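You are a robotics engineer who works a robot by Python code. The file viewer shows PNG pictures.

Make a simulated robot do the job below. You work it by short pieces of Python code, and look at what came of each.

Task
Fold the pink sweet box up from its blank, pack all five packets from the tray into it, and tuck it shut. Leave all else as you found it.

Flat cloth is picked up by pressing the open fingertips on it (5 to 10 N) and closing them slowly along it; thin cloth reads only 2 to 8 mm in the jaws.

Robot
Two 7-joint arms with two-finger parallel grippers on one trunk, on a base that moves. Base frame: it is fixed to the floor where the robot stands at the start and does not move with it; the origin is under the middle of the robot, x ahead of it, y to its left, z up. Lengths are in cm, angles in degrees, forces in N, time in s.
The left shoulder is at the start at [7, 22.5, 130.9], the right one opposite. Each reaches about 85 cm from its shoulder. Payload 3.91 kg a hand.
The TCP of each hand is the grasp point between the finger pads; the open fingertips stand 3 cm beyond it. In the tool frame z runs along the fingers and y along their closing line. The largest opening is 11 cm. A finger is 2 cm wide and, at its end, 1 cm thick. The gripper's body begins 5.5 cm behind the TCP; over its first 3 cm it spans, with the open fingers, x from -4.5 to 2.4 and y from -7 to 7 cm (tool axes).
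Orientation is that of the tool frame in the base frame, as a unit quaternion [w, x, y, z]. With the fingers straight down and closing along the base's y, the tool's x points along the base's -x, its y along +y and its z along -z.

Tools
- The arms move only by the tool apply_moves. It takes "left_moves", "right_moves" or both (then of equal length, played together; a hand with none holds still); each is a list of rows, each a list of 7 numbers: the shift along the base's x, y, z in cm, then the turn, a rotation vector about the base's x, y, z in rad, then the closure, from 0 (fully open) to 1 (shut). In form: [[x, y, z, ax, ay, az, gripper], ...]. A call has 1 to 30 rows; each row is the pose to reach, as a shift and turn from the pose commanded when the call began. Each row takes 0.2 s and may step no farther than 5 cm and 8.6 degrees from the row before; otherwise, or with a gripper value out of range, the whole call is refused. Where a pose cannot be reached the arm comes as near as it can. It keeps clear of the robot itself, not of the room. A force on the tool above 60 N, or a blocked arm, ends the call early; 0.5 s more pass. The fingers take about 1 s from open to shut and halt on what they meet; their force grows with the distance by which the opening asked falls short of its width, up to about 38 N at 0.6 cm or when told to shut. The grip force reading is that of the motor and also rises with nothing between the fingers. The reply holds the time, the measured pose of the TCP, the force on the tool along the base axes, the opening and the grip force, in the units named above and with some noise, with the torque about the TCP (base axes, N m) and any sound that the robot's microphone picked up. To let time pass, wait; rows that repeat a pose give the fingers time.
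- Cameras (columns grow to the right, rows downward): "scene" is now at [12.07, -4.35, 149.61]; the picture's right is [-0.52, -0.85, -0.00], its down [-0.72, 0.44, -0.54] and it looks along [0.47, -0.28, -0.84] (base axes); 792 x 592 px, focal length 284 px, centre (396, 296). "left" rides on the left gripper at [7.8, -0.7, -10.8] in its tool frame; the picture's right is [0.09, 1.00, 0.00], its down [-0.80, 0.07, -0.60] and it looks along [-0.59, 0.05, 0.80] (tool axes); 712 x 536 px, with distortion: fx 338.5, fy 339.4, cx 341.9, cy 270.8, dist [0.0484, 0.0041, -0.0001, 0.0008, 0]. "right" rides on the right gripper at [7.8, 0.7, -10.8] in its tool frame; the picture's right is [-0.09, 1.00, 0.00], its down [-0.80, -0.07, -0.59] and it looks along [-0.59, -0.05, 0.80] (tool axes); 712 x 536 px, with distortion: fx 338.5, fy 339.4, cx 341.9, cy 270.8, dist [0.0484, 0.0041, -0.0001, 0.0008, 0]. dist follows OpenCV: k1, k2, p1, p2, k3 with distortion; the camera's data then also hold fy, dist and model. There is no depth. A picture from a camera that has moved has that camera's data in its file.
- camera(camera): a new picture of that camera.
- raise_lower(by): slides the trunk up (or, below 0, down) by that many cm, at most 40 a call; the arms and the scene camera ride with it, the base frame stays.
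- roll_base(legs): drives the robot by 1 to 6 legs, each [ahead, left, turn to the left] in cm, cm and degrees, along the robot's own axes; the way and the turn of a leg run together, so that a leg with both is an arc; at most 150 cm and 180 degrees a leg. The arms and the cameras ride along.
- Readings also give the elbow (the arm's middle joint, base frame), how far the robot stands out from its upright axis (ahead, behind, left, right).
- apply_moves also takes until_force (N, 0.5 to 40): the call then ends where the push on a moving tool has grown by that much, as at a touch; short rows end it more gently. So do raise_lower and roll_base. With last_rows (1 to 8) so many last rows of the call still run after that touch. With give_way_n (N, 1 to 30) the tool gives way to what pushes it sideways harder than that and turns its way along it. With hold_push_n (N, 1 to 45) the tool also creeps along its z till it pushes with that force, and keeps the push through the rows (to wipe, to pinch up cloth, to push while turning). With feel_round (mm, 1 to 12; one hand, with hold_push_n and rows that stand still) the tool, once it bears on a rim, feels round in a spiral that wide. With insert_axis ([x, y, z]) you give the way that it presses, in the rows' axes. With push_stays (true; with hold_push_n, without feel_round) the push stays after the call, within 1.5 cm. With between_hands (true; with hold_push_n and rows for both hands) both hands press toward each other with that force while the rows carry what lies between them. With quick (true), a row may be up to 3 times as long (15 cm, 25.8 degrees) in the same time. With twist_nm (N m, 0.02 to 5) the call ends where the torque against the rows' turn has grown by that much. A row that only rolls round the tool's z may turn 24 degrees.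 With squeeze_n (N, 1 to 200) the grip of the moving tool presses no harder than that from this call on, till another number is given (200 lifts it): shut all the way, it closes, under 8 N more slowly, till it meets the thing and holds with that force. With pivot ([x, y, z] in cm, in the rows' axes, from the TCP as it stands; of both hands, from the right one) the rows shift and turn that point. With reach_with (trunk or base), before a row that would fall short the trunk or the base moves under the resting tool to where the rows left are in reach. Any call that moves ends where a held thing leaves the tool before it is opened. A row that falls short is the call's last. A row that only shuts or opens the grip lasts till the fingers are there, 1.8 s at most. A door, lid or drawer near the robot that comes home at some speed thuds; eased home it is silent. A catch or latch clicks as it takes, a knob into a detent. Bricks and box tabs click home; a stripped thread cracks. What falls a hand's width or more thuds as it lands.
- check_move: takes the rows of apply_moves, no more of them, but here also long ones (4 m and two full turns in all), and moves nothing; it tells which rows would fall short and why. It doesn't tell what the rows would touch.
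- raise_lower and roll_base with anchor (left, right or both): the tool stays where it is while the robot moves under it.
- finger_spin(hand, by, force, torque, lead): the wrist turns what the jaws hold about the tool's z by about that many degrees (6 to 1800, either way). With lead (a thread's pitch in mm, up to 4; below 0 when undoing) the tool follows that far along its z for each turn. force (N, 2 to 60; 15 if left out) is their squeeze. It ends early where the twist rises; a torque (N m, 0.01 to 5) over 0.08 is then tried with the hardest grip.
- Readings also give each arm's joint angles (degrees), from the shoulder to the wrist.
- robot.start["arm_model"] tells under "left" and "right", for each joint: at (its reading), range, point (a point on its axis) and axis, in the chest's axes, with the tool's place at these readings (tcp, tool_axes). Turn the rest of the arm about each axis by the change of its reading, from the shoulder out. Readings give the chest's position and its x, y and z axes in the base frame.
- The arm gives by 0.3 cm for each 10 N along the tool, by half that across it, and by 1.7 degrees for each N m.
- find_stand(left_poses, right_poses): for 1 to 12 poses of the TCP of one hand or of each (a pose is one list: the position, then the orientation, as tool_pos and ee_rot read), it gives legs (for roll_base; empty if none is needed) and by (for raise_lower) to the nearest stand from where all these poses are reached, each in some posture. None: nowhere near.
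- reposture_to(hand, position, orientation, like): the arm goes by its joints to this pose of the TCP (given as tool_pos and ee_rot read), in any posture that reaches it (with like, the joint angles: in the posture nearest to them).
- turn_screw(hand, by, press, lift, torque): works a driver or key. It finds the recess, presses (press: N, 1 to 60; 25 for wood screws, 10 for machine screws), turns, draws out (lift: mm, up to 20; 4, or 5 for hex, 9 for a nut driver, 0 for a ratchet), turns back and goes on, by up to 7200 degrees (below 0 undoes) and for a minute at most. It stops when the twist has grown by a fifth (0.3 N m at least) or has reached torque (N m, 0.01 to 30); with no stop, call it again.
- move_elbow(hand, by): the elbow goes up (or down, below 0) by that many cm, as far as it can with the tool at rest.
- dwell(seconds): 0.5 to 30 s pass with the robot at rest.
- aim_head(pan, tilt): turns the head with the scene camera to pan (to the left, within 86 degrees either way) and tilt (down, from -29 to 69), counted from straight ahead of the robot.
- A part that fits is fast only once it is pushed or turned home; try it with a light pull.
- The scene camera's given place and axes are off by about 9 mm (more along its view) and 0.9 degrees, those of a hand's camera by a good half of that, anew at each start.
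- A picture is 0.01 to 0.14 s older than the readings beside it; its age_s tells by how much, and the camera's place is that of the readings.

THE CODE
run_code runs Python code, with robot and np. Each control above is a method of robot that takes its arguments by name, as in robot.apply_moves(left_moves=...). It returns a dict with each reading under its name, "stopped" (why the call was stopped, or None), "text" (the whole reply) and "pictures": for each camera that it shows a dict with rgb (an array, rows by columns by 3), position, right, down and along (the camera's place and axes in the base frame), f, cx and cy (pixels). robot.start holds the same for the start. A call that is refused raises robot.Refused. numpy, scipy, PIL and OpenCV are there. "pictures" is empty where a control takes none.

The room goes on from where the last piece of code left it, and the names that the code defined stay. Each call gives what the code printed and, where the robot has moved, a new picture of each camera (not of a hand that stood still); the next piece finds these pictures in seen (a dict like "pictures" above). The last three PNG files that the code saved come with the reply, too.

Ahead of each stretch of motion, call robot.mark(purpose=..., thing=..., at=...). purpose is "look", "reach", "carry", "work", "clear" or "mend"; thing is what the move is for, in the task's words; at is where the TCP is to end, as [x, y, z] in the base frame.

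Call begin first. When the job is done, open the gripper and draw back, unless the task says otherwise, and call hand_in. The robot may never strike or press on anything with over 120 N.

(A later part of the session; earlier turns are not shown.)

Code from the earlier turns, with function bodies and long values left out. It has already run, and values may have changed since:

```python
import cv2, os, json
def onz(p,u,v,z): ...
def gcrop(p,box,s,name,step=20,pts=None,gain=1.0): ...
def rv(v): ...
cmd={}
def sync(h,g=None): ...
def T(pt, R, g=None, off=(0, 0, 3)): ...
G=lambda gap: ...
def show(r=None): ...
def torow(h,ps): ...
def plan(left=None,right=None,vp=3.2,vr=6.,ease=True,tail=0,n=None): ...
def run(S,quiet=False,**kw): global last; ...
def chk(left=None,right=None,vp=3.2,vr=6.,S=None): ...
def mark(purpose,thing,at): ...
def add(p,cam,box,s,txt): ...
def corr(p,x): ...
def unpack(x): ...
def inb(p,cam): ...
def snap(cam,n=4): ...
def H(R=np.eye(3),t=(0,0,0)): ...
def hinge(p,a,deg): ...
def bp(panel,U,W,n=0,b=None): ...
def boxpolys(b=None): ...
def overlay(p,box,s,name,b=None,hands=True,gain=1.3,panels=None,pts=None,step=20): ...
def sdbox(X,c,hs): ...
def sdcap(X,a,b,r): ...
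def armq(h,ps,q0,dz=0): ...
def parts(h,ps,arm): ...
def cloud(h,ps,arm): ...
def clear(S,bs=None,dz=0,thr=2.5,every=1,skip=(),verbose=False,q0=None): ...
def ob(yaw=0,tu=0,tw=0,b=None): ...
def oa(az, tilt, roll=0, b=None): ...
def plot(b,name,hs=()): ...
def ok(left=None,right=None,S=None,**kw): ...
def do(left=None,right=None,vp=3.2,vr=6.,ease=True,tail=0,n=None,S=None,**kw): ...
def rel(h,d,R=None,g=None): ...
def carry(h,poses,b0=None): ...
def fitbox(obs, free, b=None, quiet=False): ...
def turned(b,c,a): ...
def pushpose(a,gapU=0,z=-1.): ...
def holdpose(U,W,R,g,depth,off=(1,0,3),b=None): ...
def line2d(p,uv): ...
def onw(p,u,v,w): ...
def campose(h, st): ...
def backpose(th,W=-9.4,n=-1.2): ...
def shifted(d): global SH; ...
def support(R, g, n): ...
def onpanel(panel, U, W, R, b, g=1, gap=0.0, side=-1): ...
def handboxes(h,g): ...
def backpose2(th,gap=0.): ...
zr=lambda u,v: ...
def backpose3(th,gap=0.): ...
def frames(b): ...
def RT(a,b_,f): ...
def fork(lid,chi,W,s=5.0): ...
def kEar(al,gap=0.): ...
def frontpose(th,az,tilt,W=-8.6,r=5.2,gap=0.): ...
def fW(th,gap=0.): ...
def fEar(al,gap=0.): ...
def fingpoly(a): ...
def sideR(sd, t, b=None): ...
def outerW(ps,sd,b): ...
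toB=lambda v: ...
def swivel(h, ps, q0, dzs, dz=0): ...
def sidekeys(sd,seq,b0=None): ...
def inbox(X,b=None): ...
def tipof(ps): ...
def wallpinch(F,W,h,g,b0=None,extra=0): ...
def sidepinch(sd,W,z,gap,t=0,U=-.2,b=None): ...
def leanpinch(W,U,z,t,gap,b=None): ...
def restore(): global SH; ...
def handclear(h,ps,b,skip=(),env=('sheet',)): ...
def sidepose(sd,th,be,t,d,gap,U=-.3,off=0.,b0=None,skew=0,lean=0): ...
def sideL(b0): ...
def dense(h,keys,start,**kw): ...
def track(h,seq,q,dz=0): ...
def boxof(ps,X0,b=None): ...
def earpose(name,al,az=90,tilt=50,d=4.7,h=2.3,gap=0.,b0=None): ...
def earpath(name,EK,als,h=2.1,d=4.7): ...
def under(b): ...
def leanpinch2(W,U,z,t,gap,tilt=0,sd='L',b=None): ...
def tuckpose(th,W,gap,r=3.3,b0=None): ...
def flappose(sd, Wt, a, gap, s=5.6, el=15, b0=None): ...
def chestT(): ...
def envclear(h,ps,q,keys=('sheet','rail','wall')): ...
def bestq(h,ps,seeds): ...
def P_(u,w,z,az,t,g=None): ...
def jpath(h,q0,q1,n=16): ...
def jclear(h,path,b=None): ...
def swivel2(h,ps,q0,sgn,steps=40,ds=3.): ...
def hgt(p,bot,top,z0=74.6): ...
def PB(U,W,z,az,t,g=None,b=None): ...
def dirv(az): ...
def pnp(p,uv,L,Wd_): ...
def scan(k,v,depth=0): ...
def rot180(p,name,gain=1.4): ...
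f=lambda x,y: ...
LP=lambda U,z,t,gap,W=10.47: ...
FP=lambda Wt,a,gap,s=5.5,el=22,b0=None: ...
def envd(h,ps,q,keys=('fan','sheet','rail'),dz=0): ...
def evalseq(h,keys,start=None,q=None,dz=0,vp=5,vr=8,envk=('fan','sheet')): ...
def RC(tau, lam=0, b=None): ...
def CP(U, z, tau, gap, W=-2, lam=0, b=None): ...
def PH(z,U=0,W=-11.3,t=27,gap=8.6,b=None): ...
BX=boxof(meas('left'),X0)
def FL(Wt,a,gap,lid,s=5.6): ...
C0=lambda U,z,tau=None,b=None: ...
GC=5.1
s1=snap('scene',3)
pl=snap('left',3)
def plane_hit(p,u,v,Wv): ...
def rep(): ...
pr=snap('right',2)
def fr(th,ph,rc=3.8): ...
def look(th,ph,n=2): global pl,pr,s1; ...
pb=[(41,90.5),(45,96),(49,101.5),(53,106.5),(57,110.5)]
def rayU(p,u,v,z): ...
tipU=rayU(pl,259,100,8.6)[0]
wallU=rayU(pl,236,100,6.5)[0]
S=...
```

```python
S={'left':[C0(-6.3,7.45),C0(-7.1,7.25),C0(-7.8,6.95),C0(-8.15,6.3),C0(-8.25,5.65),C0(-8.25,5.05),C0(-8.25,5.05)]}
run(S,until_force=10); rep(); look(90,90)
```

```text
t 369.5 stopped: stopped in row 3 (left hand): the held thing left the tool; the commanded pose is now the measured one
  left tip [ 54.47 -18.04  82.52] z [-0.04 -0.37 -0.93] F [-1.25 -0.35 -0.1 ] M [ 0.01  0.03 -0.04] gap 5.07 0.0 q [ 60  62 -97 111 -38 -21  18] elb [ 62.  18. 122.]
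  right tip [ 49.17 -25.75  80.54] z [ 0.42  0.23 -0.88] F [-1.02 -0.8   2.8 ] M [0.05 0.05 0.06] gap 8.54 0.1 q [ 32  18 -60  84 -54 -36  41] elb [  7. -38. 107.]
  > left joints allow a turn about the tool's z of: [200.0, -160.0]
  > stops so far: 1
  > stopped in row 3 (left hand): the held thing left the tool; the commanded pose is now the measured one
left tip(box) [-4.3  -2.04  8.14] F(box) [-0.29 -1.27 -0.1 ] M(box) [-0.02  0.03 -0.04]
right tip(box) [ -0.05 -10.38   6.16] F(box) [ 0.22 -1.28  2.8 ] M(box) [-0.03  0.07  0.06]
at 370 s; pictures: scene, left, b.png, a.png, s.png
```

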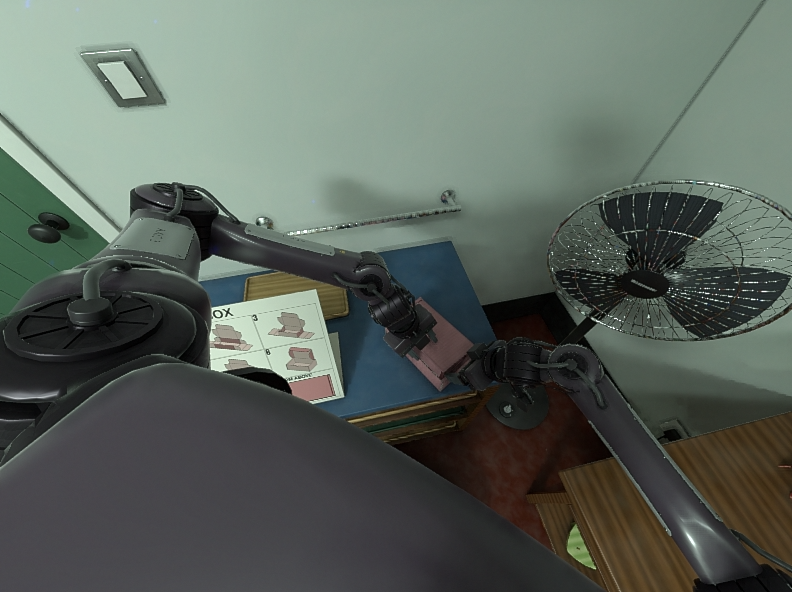

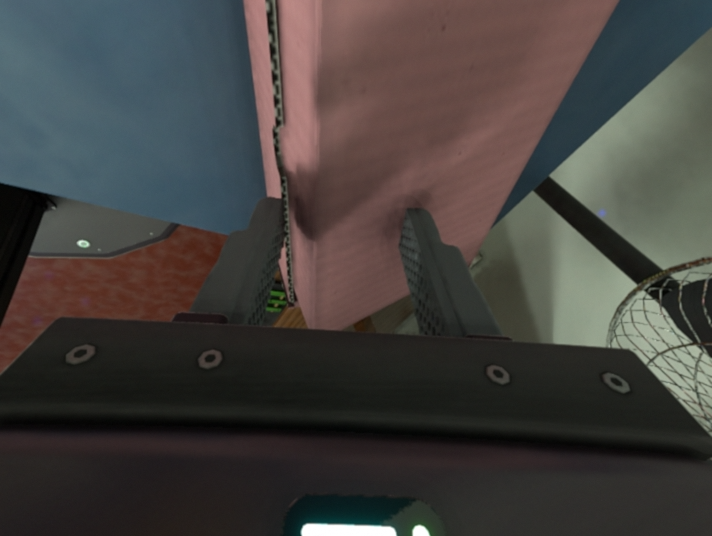

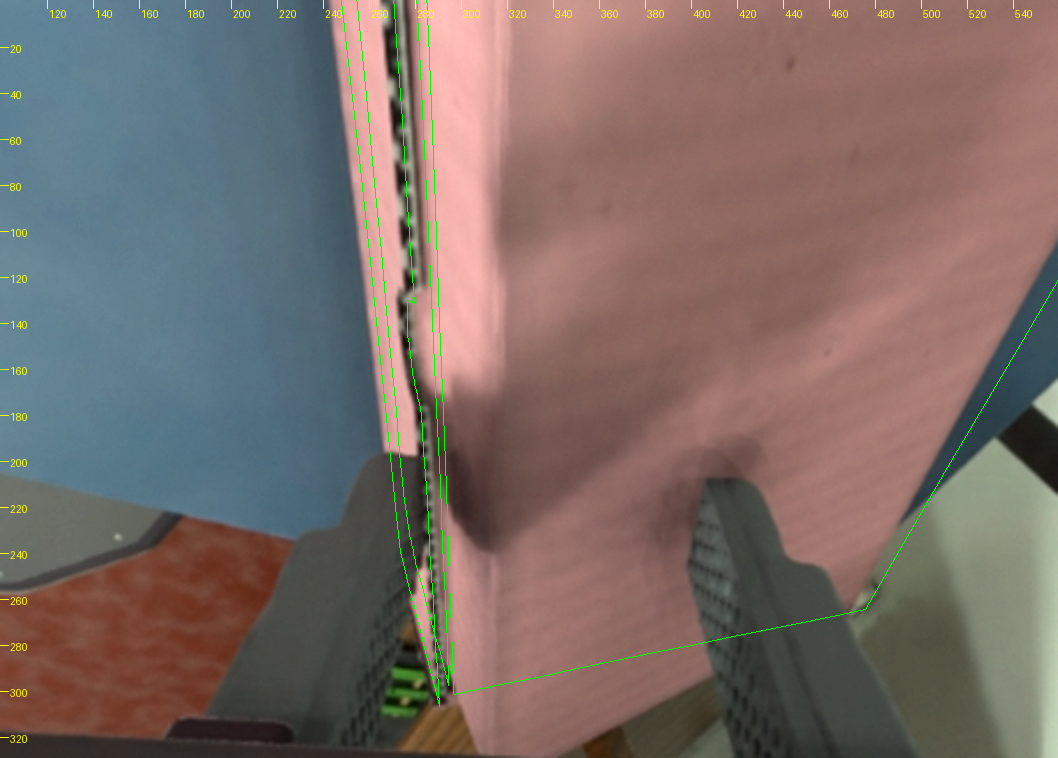

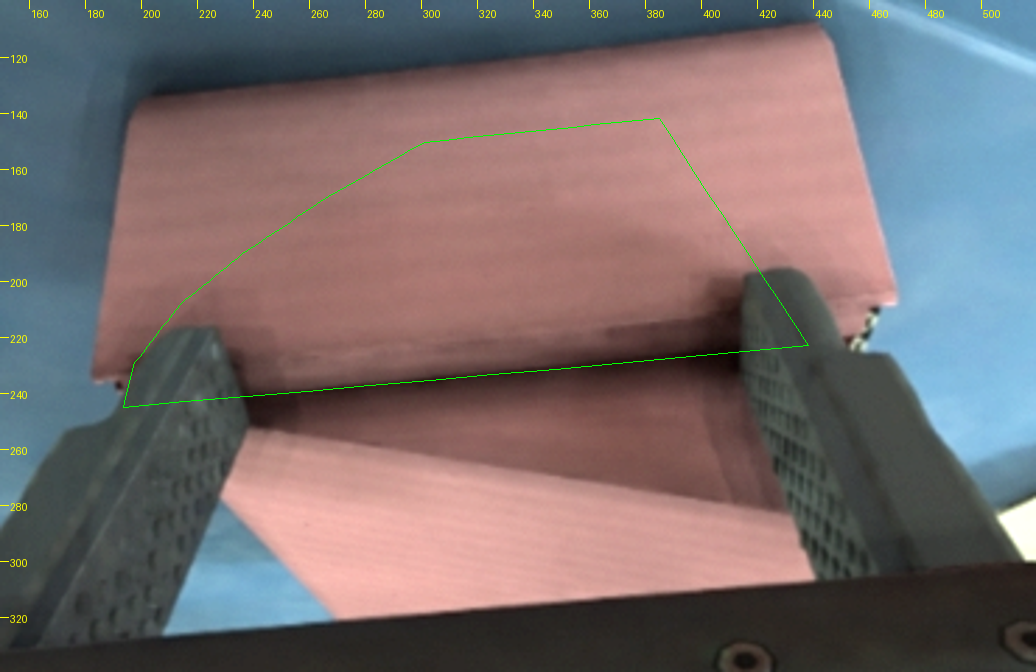

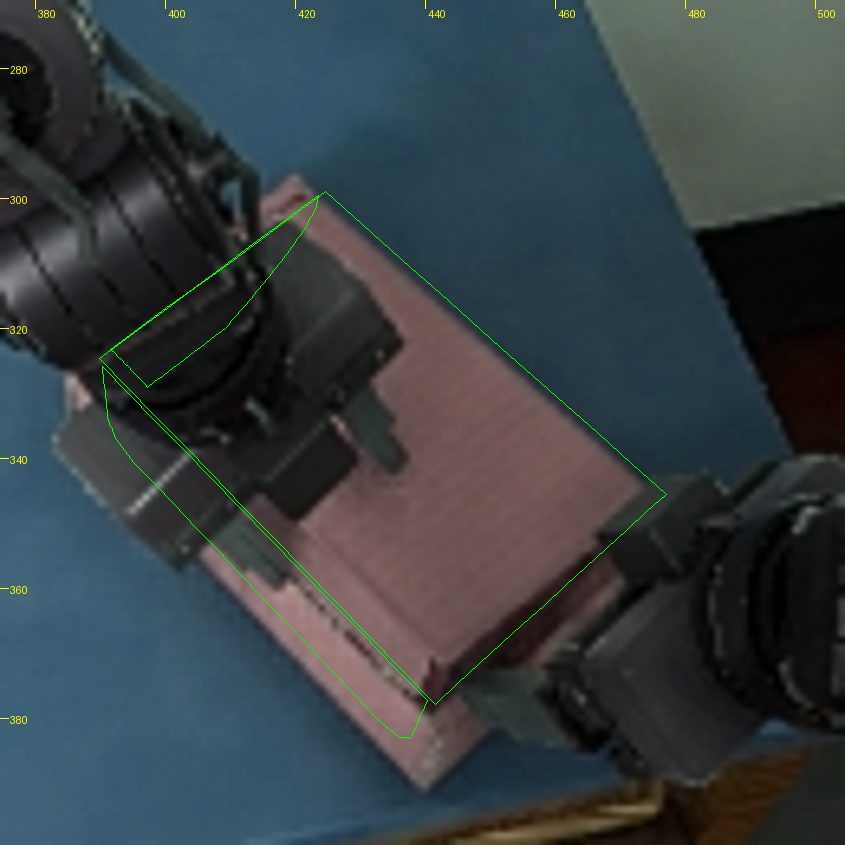

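```python
sync('right'); sync('left')
print(inbox(cmd['left'][0]+cmd['left'][1]@[0,-GC/2,3]))
S={'left':[C0(-7.3,7.15),C0(-7.85,6.85),C0(-8.15,6.3),C0(-8.25,5.65),C0(-8.25,5.05),C0(-8.25,5.05)]}
run(S,until_force=10); rep(); look(90,90)
```

```text
[-6.72 -2.05  7.36]
t 371.4 stopped: None
  left tip [ 53.65 -16.7   80.33] z [-0.03 -0.37 -0.93] F [0.52 0.35 2.8 ] M [-0.07 -0.07 -0.02] gap 5.09 0.7 q [ 56  62 -99 110 -34 -23  14] elb [ 62.  19. 122.]
  right tip [ 49.06 -25.76  80.55] z [ 0.42  0.23 -0.88] F [-0.14 -0.25  3.9 ] M [ 0.05 -0.01  0.06] gap 8.55 0.0 q [ 32  18 -60  84 -54 -36  41] elb [  8. -38. 107.]
  > left joints allow a turn about the tool's z of: [200.0, -170.0]
  > stops so far: 1
left tip(box) [-5.87 -2.12  5.95] F(box) [-0.06  0.63  2.8 ] M(box) [ 0.03 -0.1  -0.02]
right tip(box) [ -0.09 -10.47   6.17] F(box) [ 0.15 -0.24  3.9 ] M(box) [0.03 0.04 0.06]
at 371 s; pictures: scene, left, b.png, a.png, s.png
```

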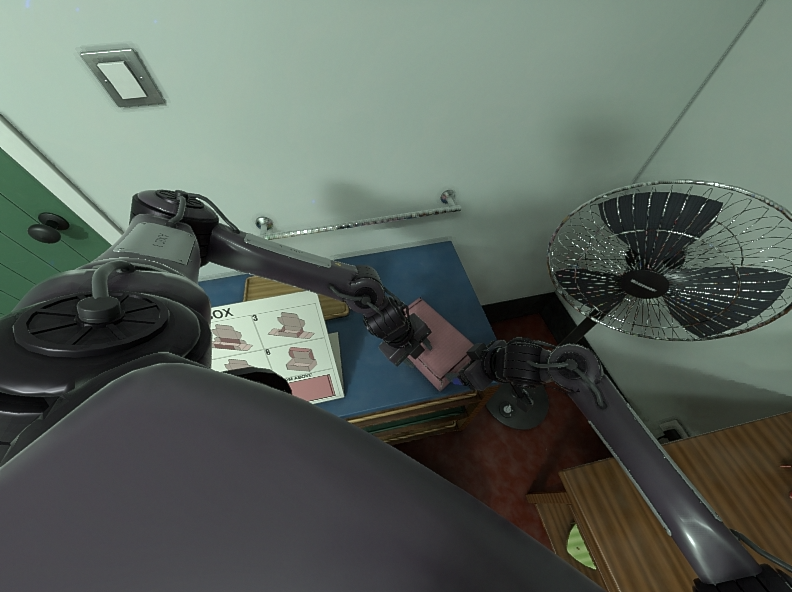

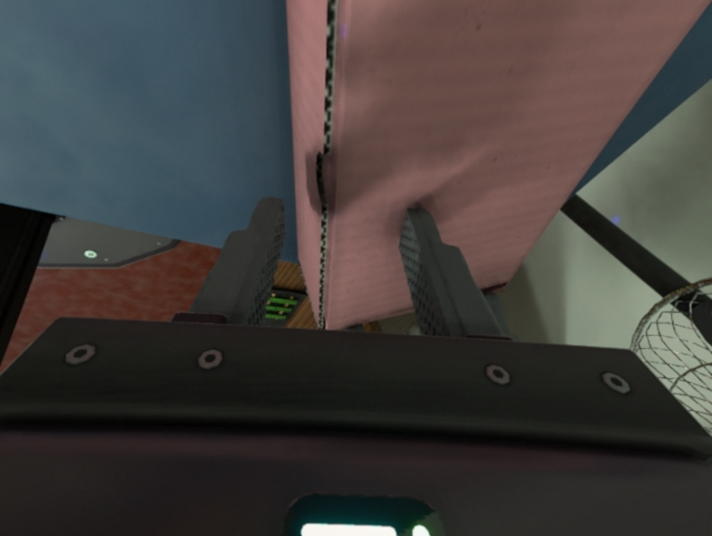

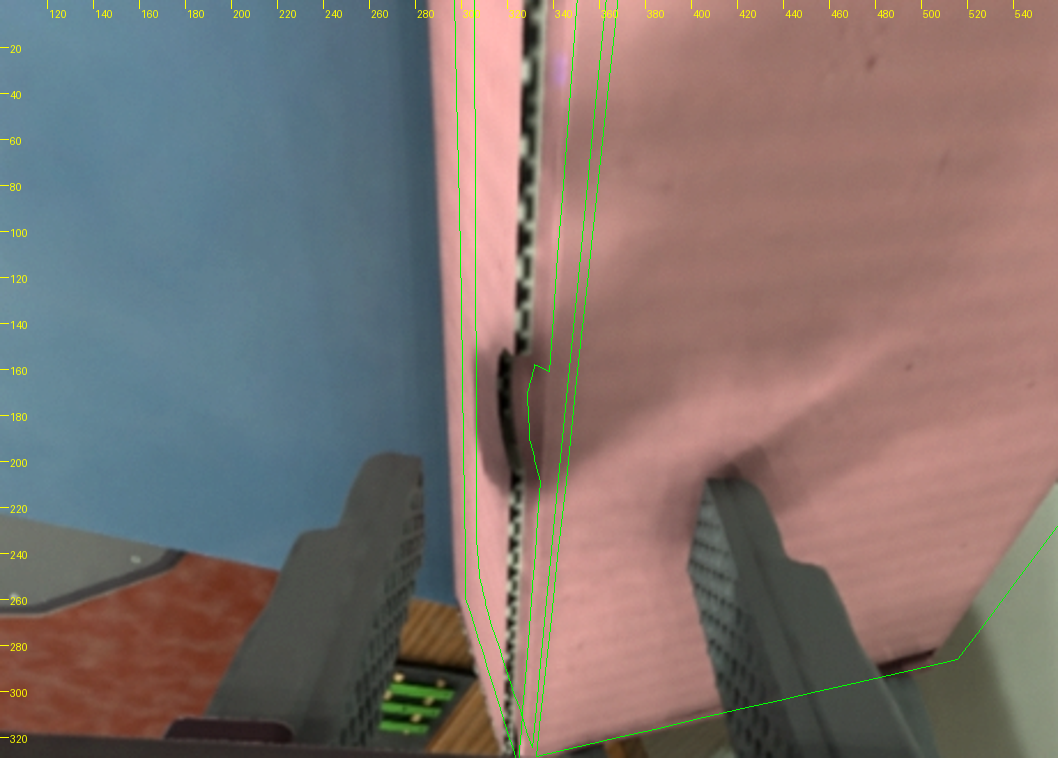

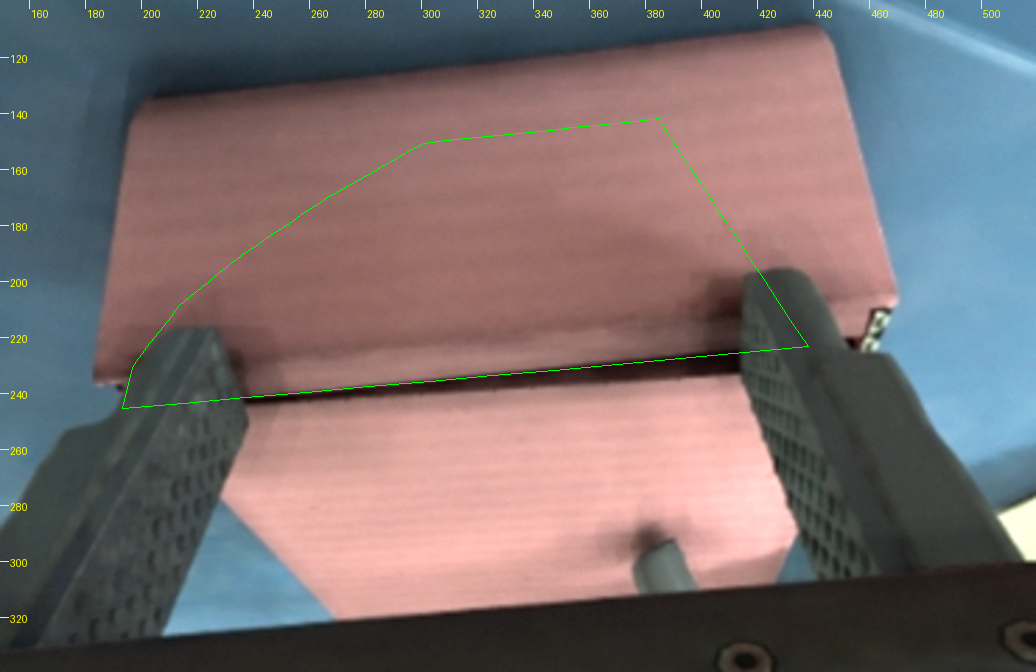

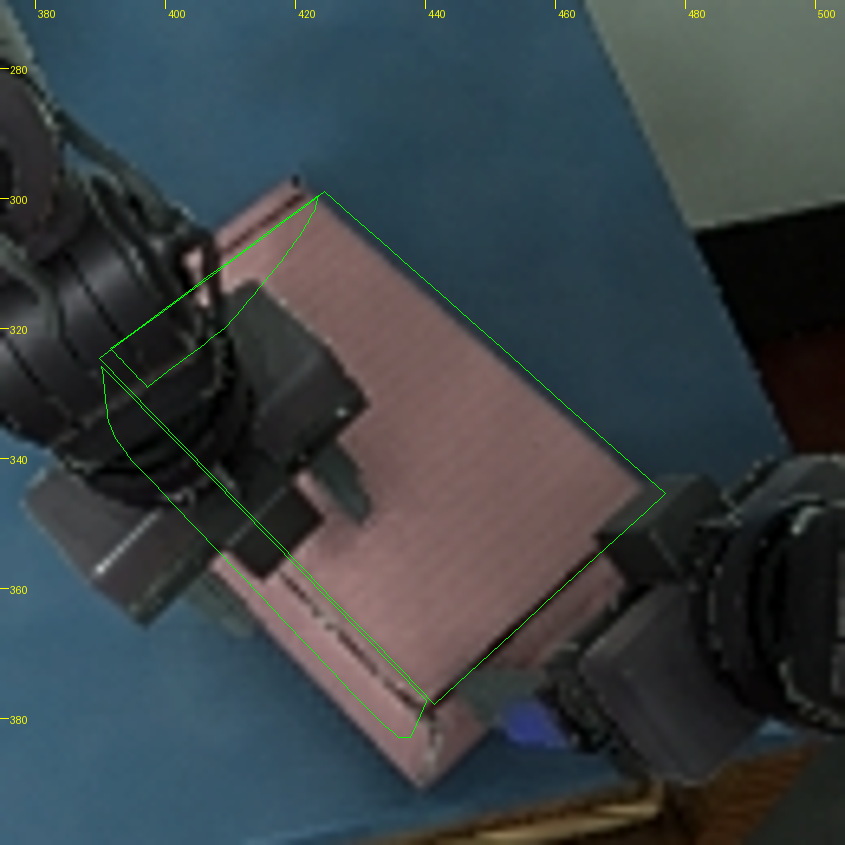

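```python
S={'left':[C0(-8.25,4.8),C0(-8.25,4.55)]+[C0(-8.25,4.55)]*6}
run(S,until_force=9); rep(); look(90,90)
```

```text
t 373.1 stopped: None
  left tip [ 53.61 -16.49  79.75] z [-0.03 -0.36 -0.93] F [0.43 0.33 1.8 ] M [-0.06 -0.03 -0.02] gap 5.07 0.1 q [ 56  61 -99 109 -33 -23  14] elb [ 62.  18. 121.]
  right tip [ 49.07 -25.77  80.55] z [ 0.42  0.23 -0.88] F [-1.3  -0.57  3.9 ] M [0.08 0.01 0.06] gap 8.55 0.0 q [ 32  18 -60  84 -54 -36  41] elb [  8. -38. 107.]
  > left joints allow a turn about the tool's z of: [200.0, -170.0]
  > stops so far: 1
left tip(box) [-6.07 -2.05  5.37] F(box) [-0.08  0.53  1.8 ] M(box) [-0.01 -0.07 -0.02]
right tip(box) [ -0.08 -10.47   6.17] F(box) [-0.12 -1.41  3.9 ] M(box) [0.03 0.08 0.06]
at 373 s; pictures: scene, left, b.png, a.png, s.png
```

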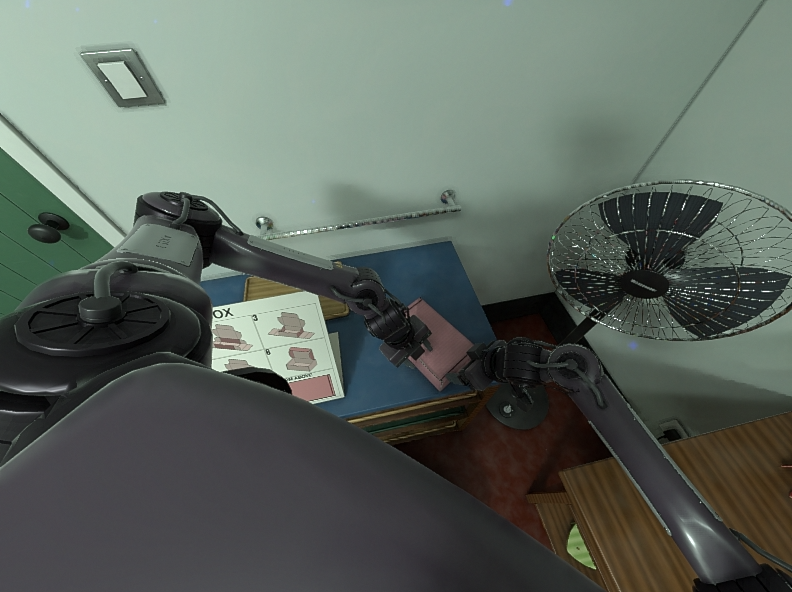

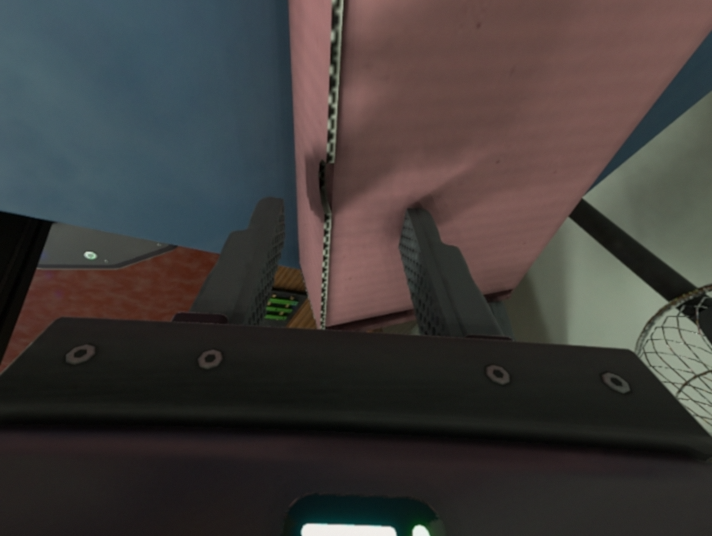

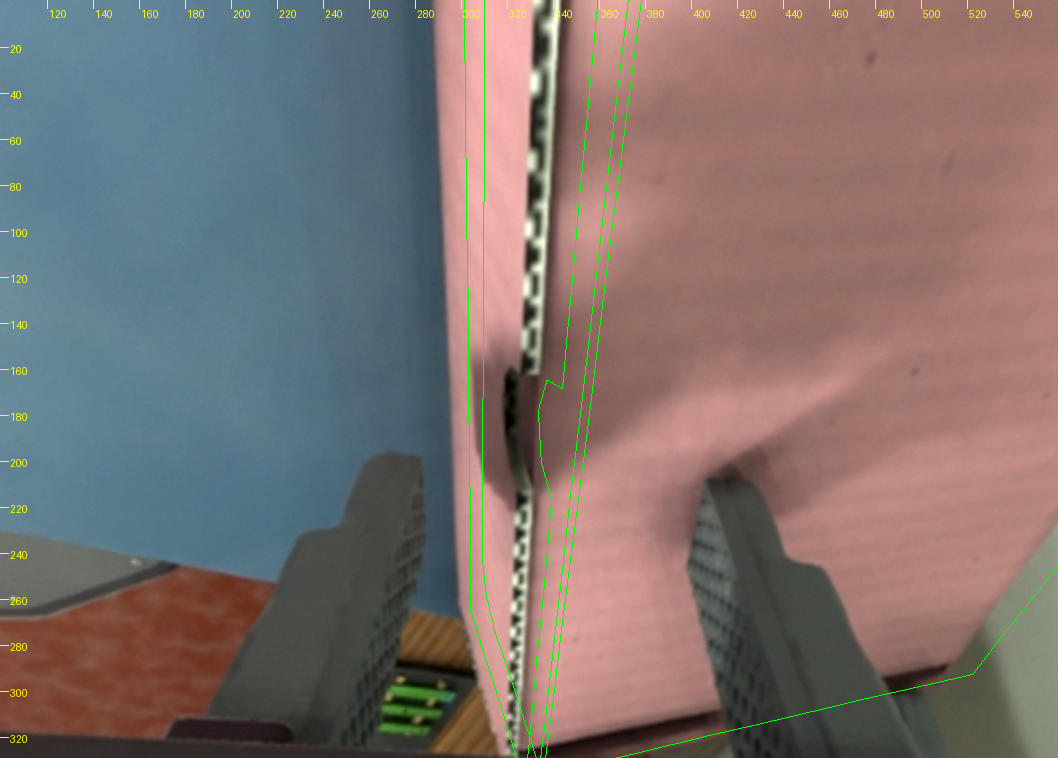

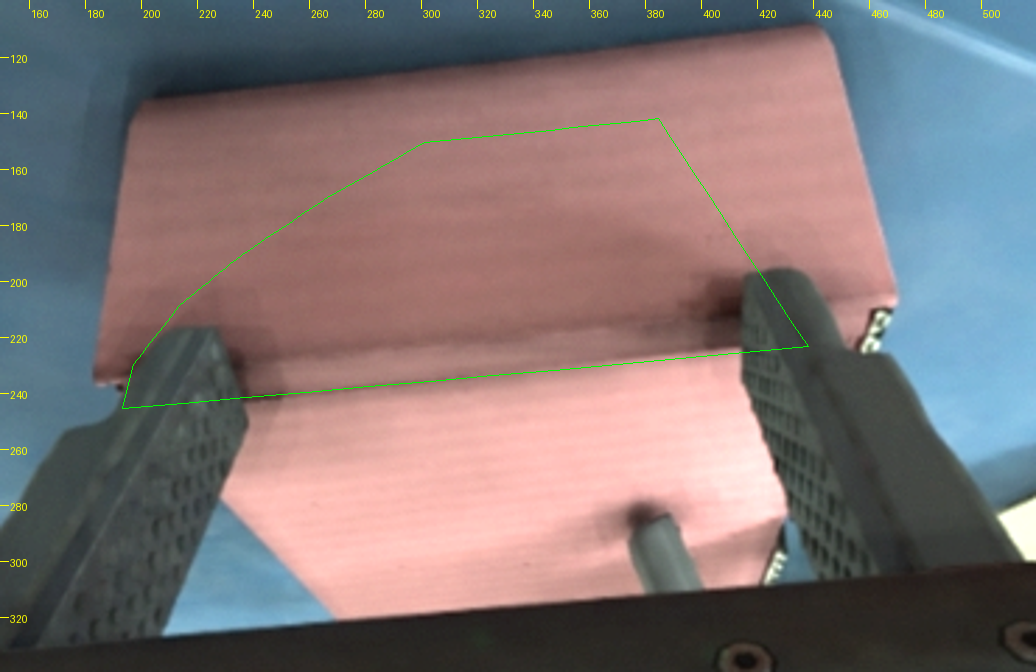

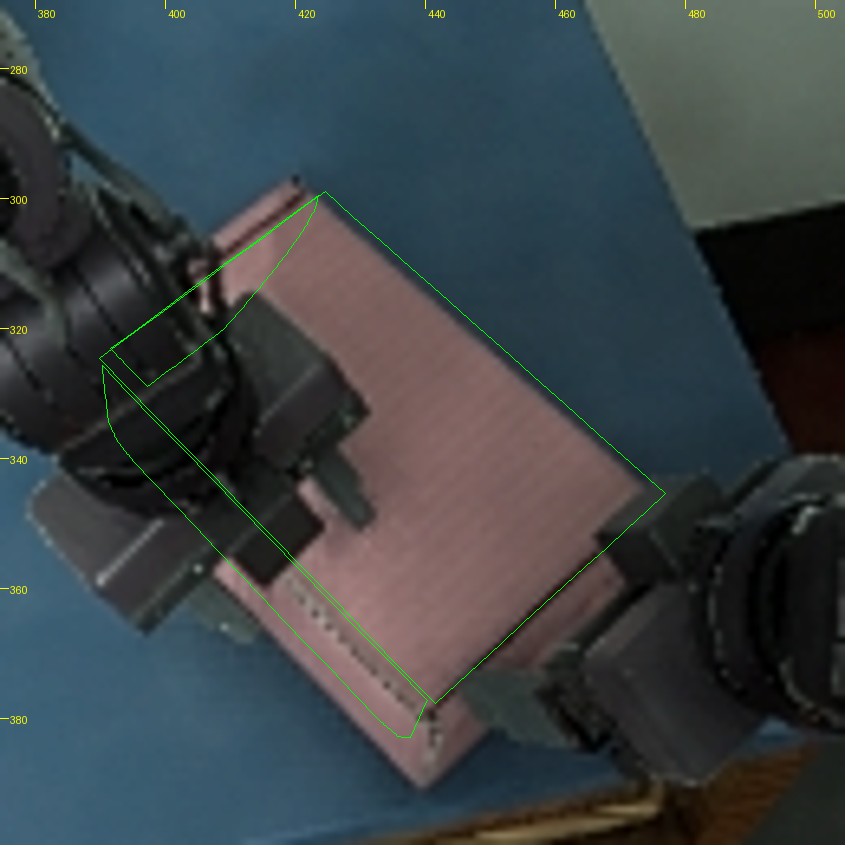

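```python
BX.update(lid=90,tuck=90)
Rl=cmd['left'][1]; Rr=cmd['right'][1]
kL=[T(bp('base',-6.3,-2,8.5),Rl,G(5.1)),T(bp('base',-6.3,-0.5,14),Rl,G(8)),T(bp('base',-5.5,2,22),RC(20,15),0.)]
kR=[T(bp('base',0,-11.6,8.6),Rr,G(8.6)),T(bp('base',0,-15.5,13),oa(90,31),G(10)),T(bp('base',-.5,-22,19),oa(90,38),0.)]
S=plan(left=kL,right=kR,vp=2.4); print(len(S['left']),ok(S=S)); clear(S,thr=3,skip=('base','bench'))
```

```text
9 True
left margin (19, 'j4', 8) q end [ 72.  78. -87. 125. -55.  -7.  24.]
     lid {'tip': (0.7, 0)}
right margin (19, 'j5', 7) q end [ 24.  44. -42. 117. -65. -21.  53.]
     oR {'tip': (0.9, 0)}
     sR {'tip': (0.8, 0)}
at 373 s; pictures: scene
```

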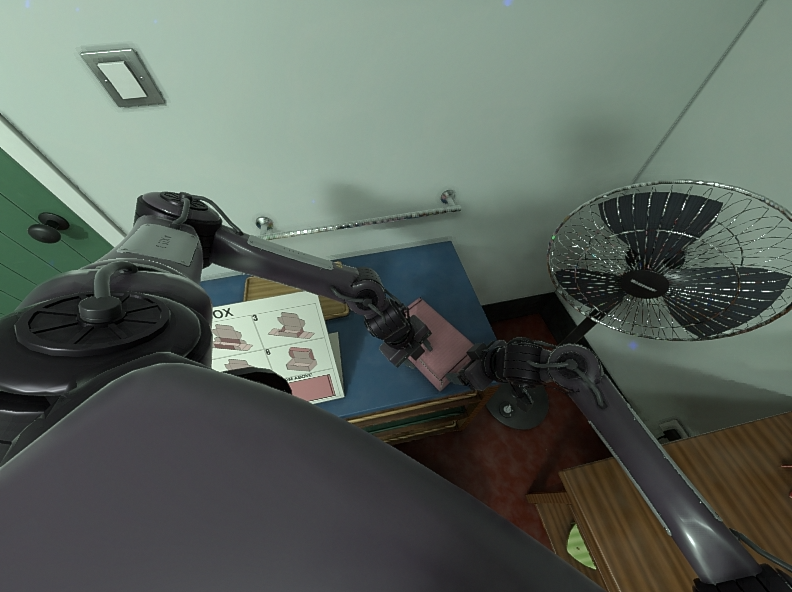

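```python
mark('clear','pink sweet box',kL[-1][0])
run(S); rep()
s1=snap('scene',3); pl=snap('left',3); pr=snap('right',3)
gcrop(s1,(375,280,495,400),7.5,'s.png',gain=1.3)
gcrop(pr,(180,30,520,300),3.2,'a.png',gain=1.7)
gcrop(pl,(200,0,560,260),3,'b.png',gain=1.6)
```

```text
t 375.4 stopped: None
  left tip [ 57.35 -15.02  96.25] z [-0.07 -0.41 -0.91] F [-0.14 -0.25  0.7 ] M [ 0.01 -0.01  0.03] gap 10.98 0.1 q [ 70  79 -85 126 -55  -8  23] elb [ 60.  25. 128.]
  right tip [ 38.4  -30.89  93.25] z [ 0.54  0.29 -0.79] F [-0.41 -0.01 -0.6 ] M [-0.    0.04  0.  ] gap 10.83 0.1 q [ 24  45 -41 118 -65 -22  53] elb [ -6. -42. 111.]
  > left joints allow a turn about the tool's z of: [190.0, -150.0]
  > right joints allow a turn about the tool's z of: [120.0, -230.0]
  > stops so far: 1
left tip(box) [-5.58  1.93 21.87] F(box) [ 0.15 -0.24  0.7 ] M(box) [0.01 0.01 0.03]
right tip(box) [ -0.67 -22.29  18.87] F(box) [-0.19 -0.37 -0.6 ] M(box) [-0.04  0.02  0.  ]
at 375 s; pictures: scene, right, left, s.png, a.png, b.png
```

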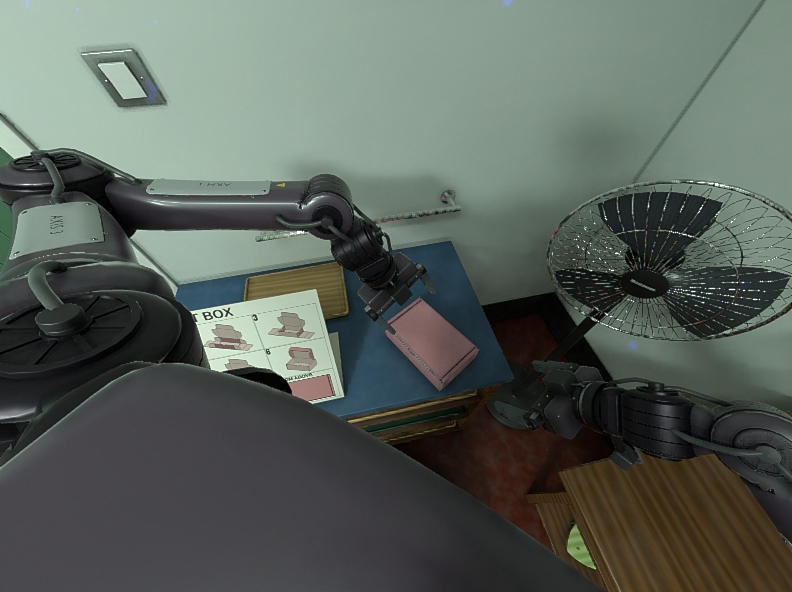

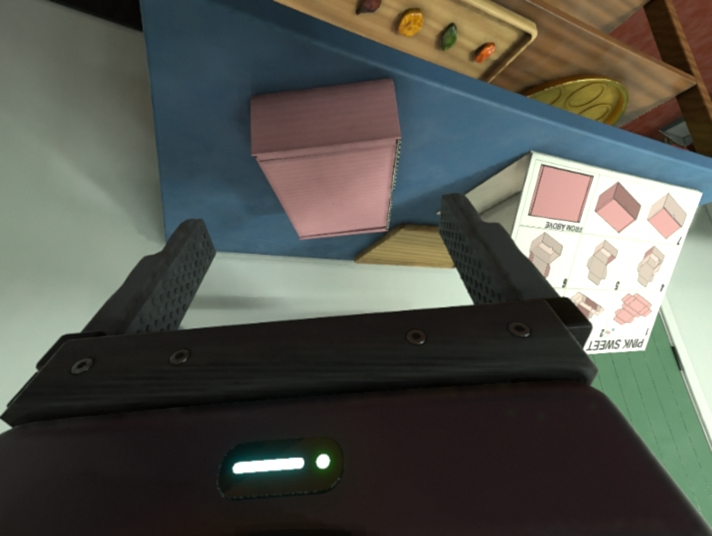

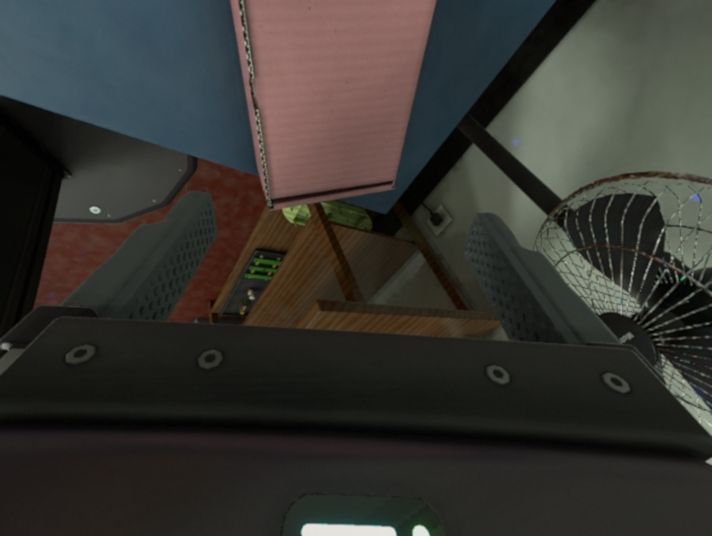

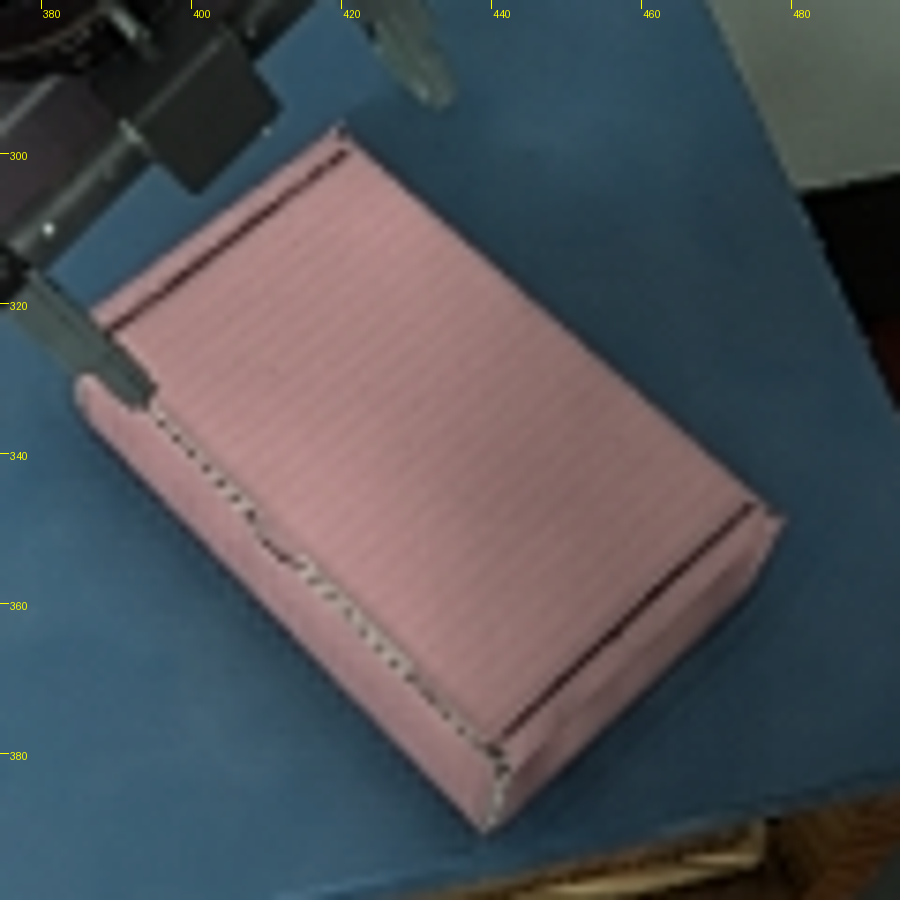

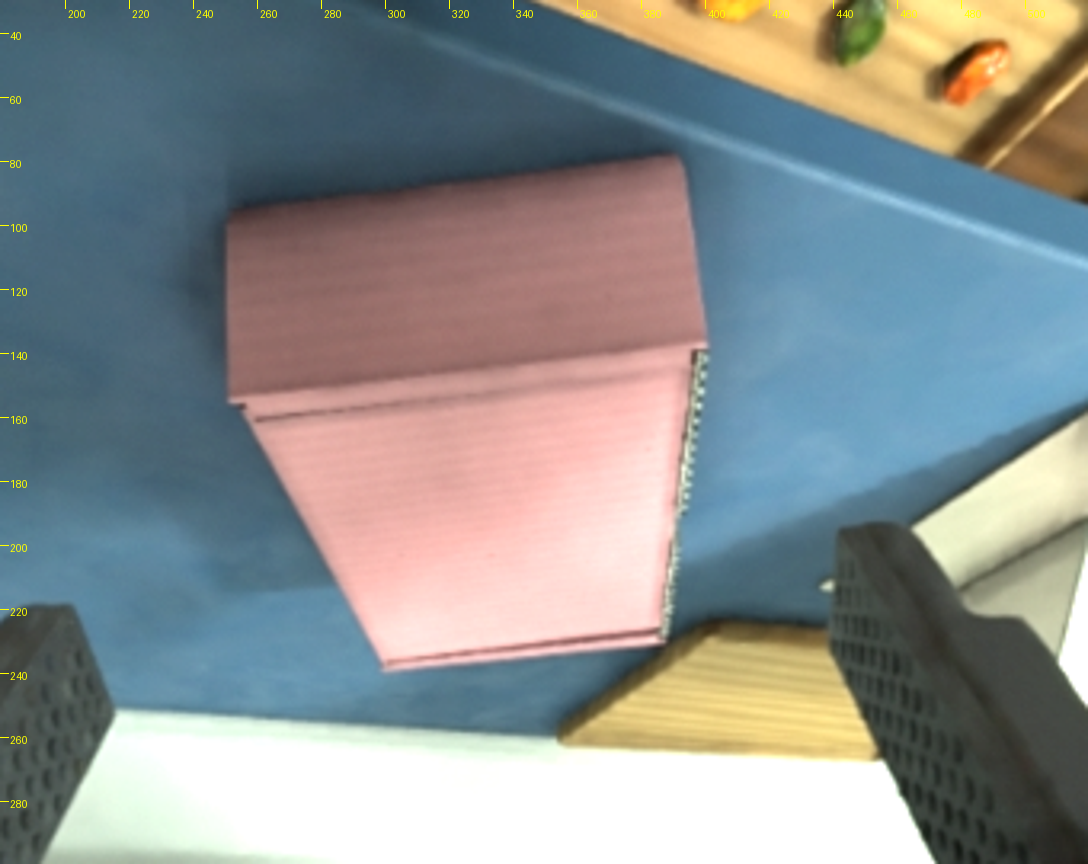

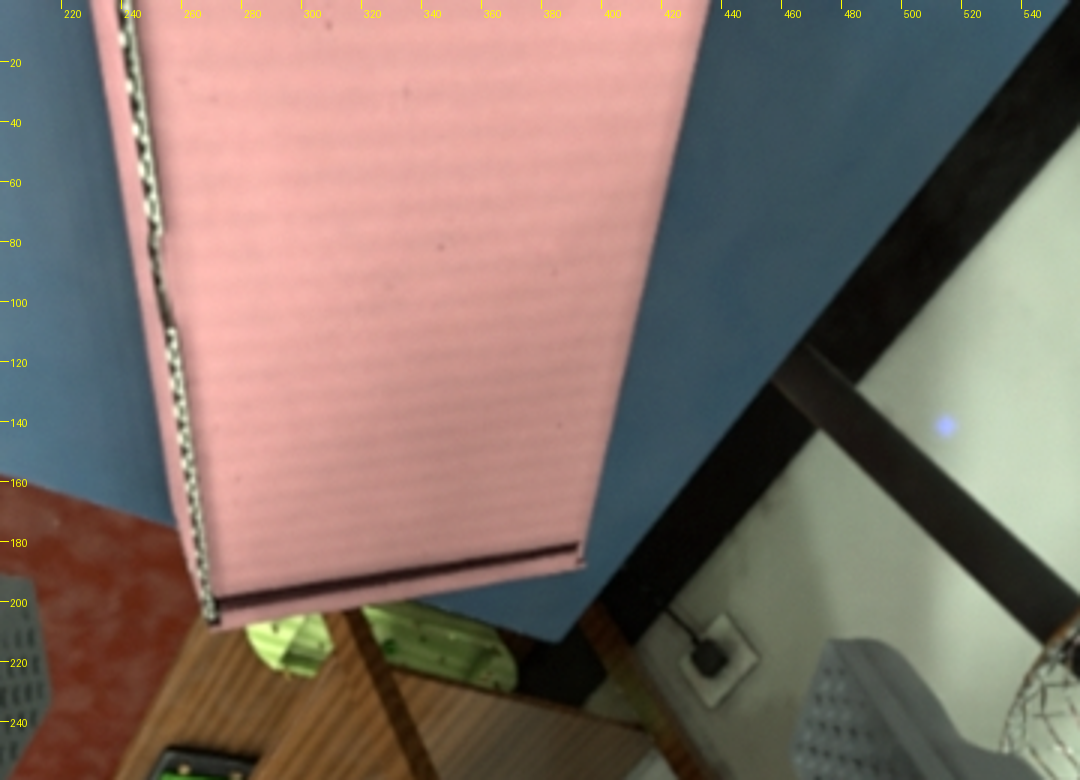

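```python
r=robot.dwell(seconds=8); last=r; print([l for l in r['text'].split('\n') if 'heard' in l])
pr2=snap('right',3); pl2=snap('left',3)
gcrop(pr2,(230,110,430,260),5,'a.png',gain=1.7); gcrop(pr,(230,110,430,260),5,'b.png',gain=1.7)
a=cv2.GaussianBlur(pr['rgb'].astype(float),(5,5),0); b_=cv2.GaussianBlur(pr2['rgb'].astype(float),(5,5),0)
print('max change on box',np.abs(a-b_)[130:245,245:410].max(), np.array(pr2['position'])-pr['position'])
s2=snap('scene',3); gcrop(s2,(170,200,540,440),3,'s.png',gain=1.2)
```

```text
[]
max change on box 15.859375 [ 0.16 -0.08  0.04]
at 383 s; pictures: scene, a.png, b.png, s.png
```

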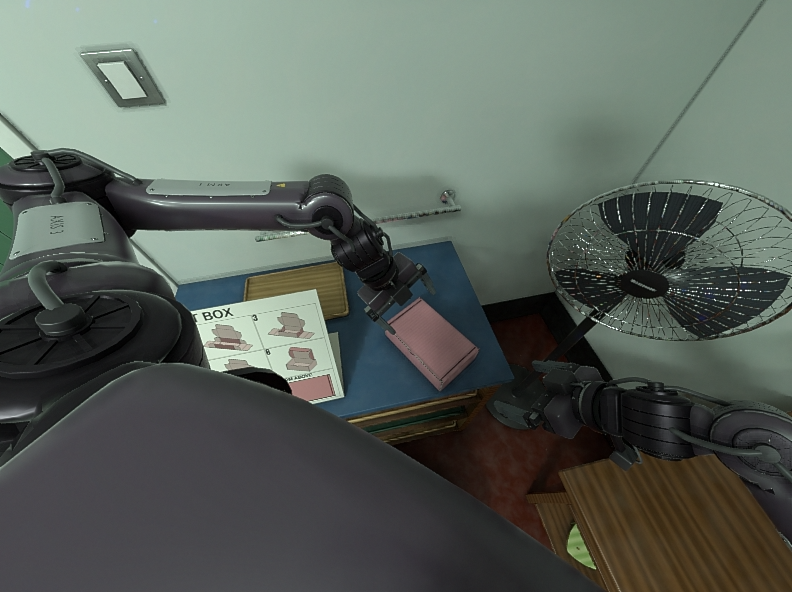

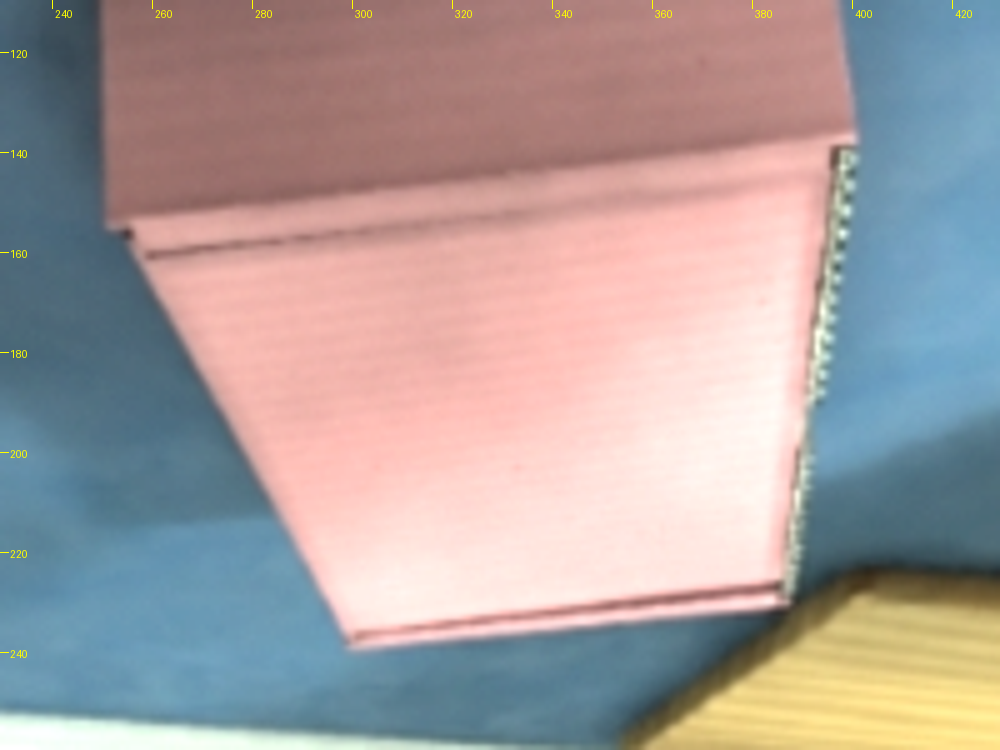

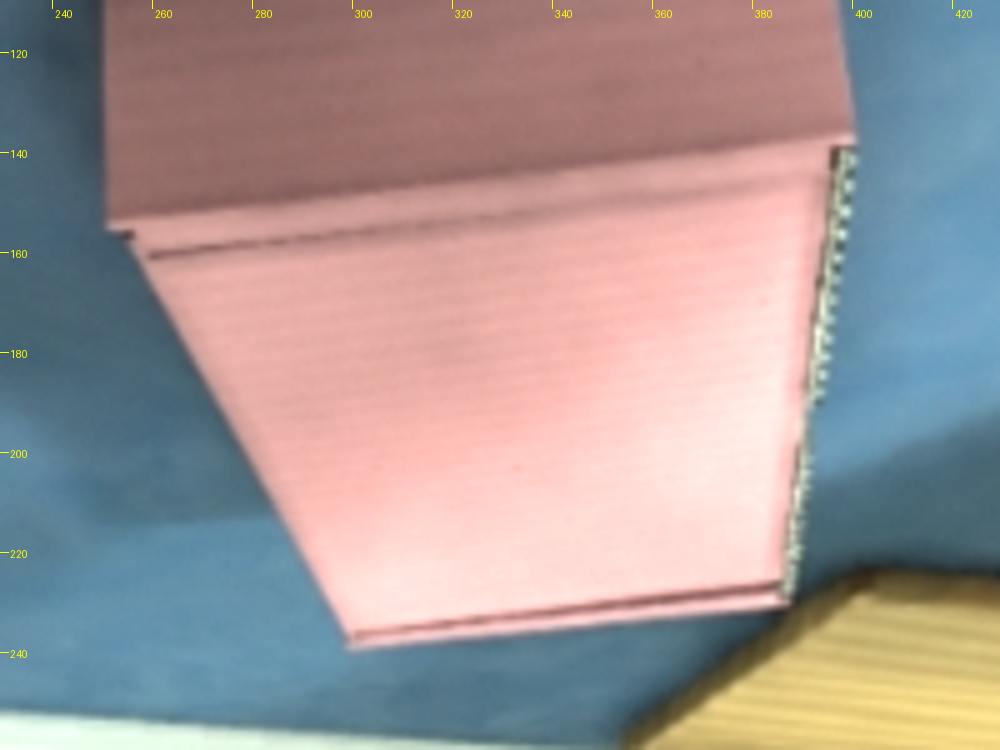

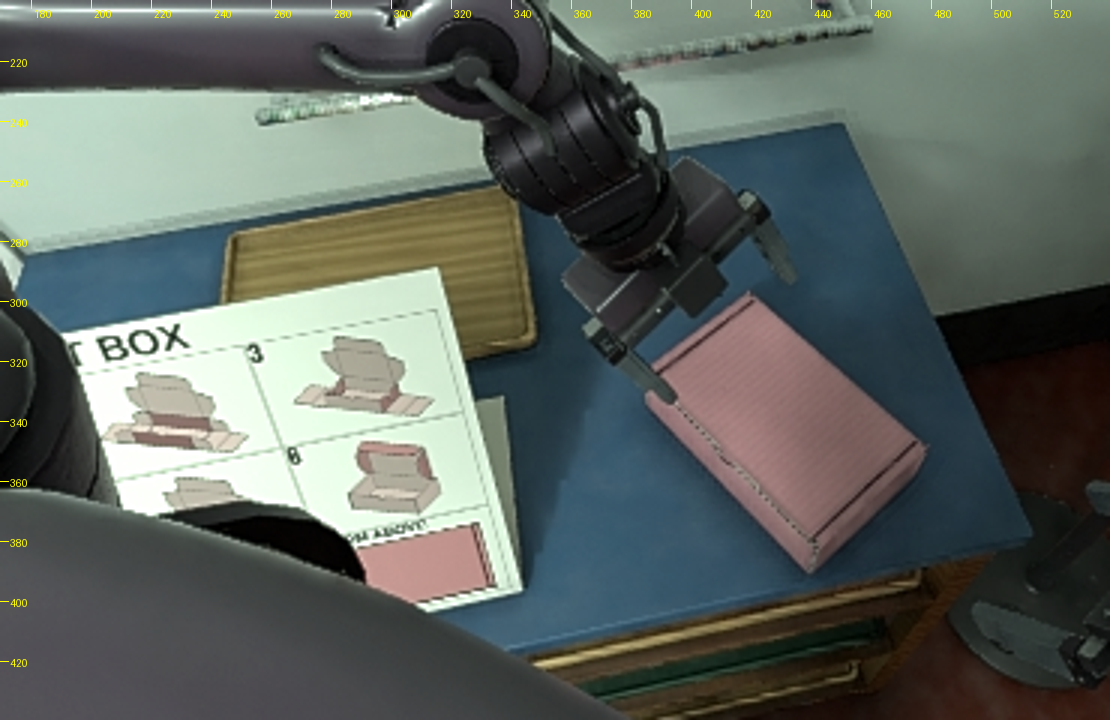

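Request:
hand_in()

```text
Handed in.
```

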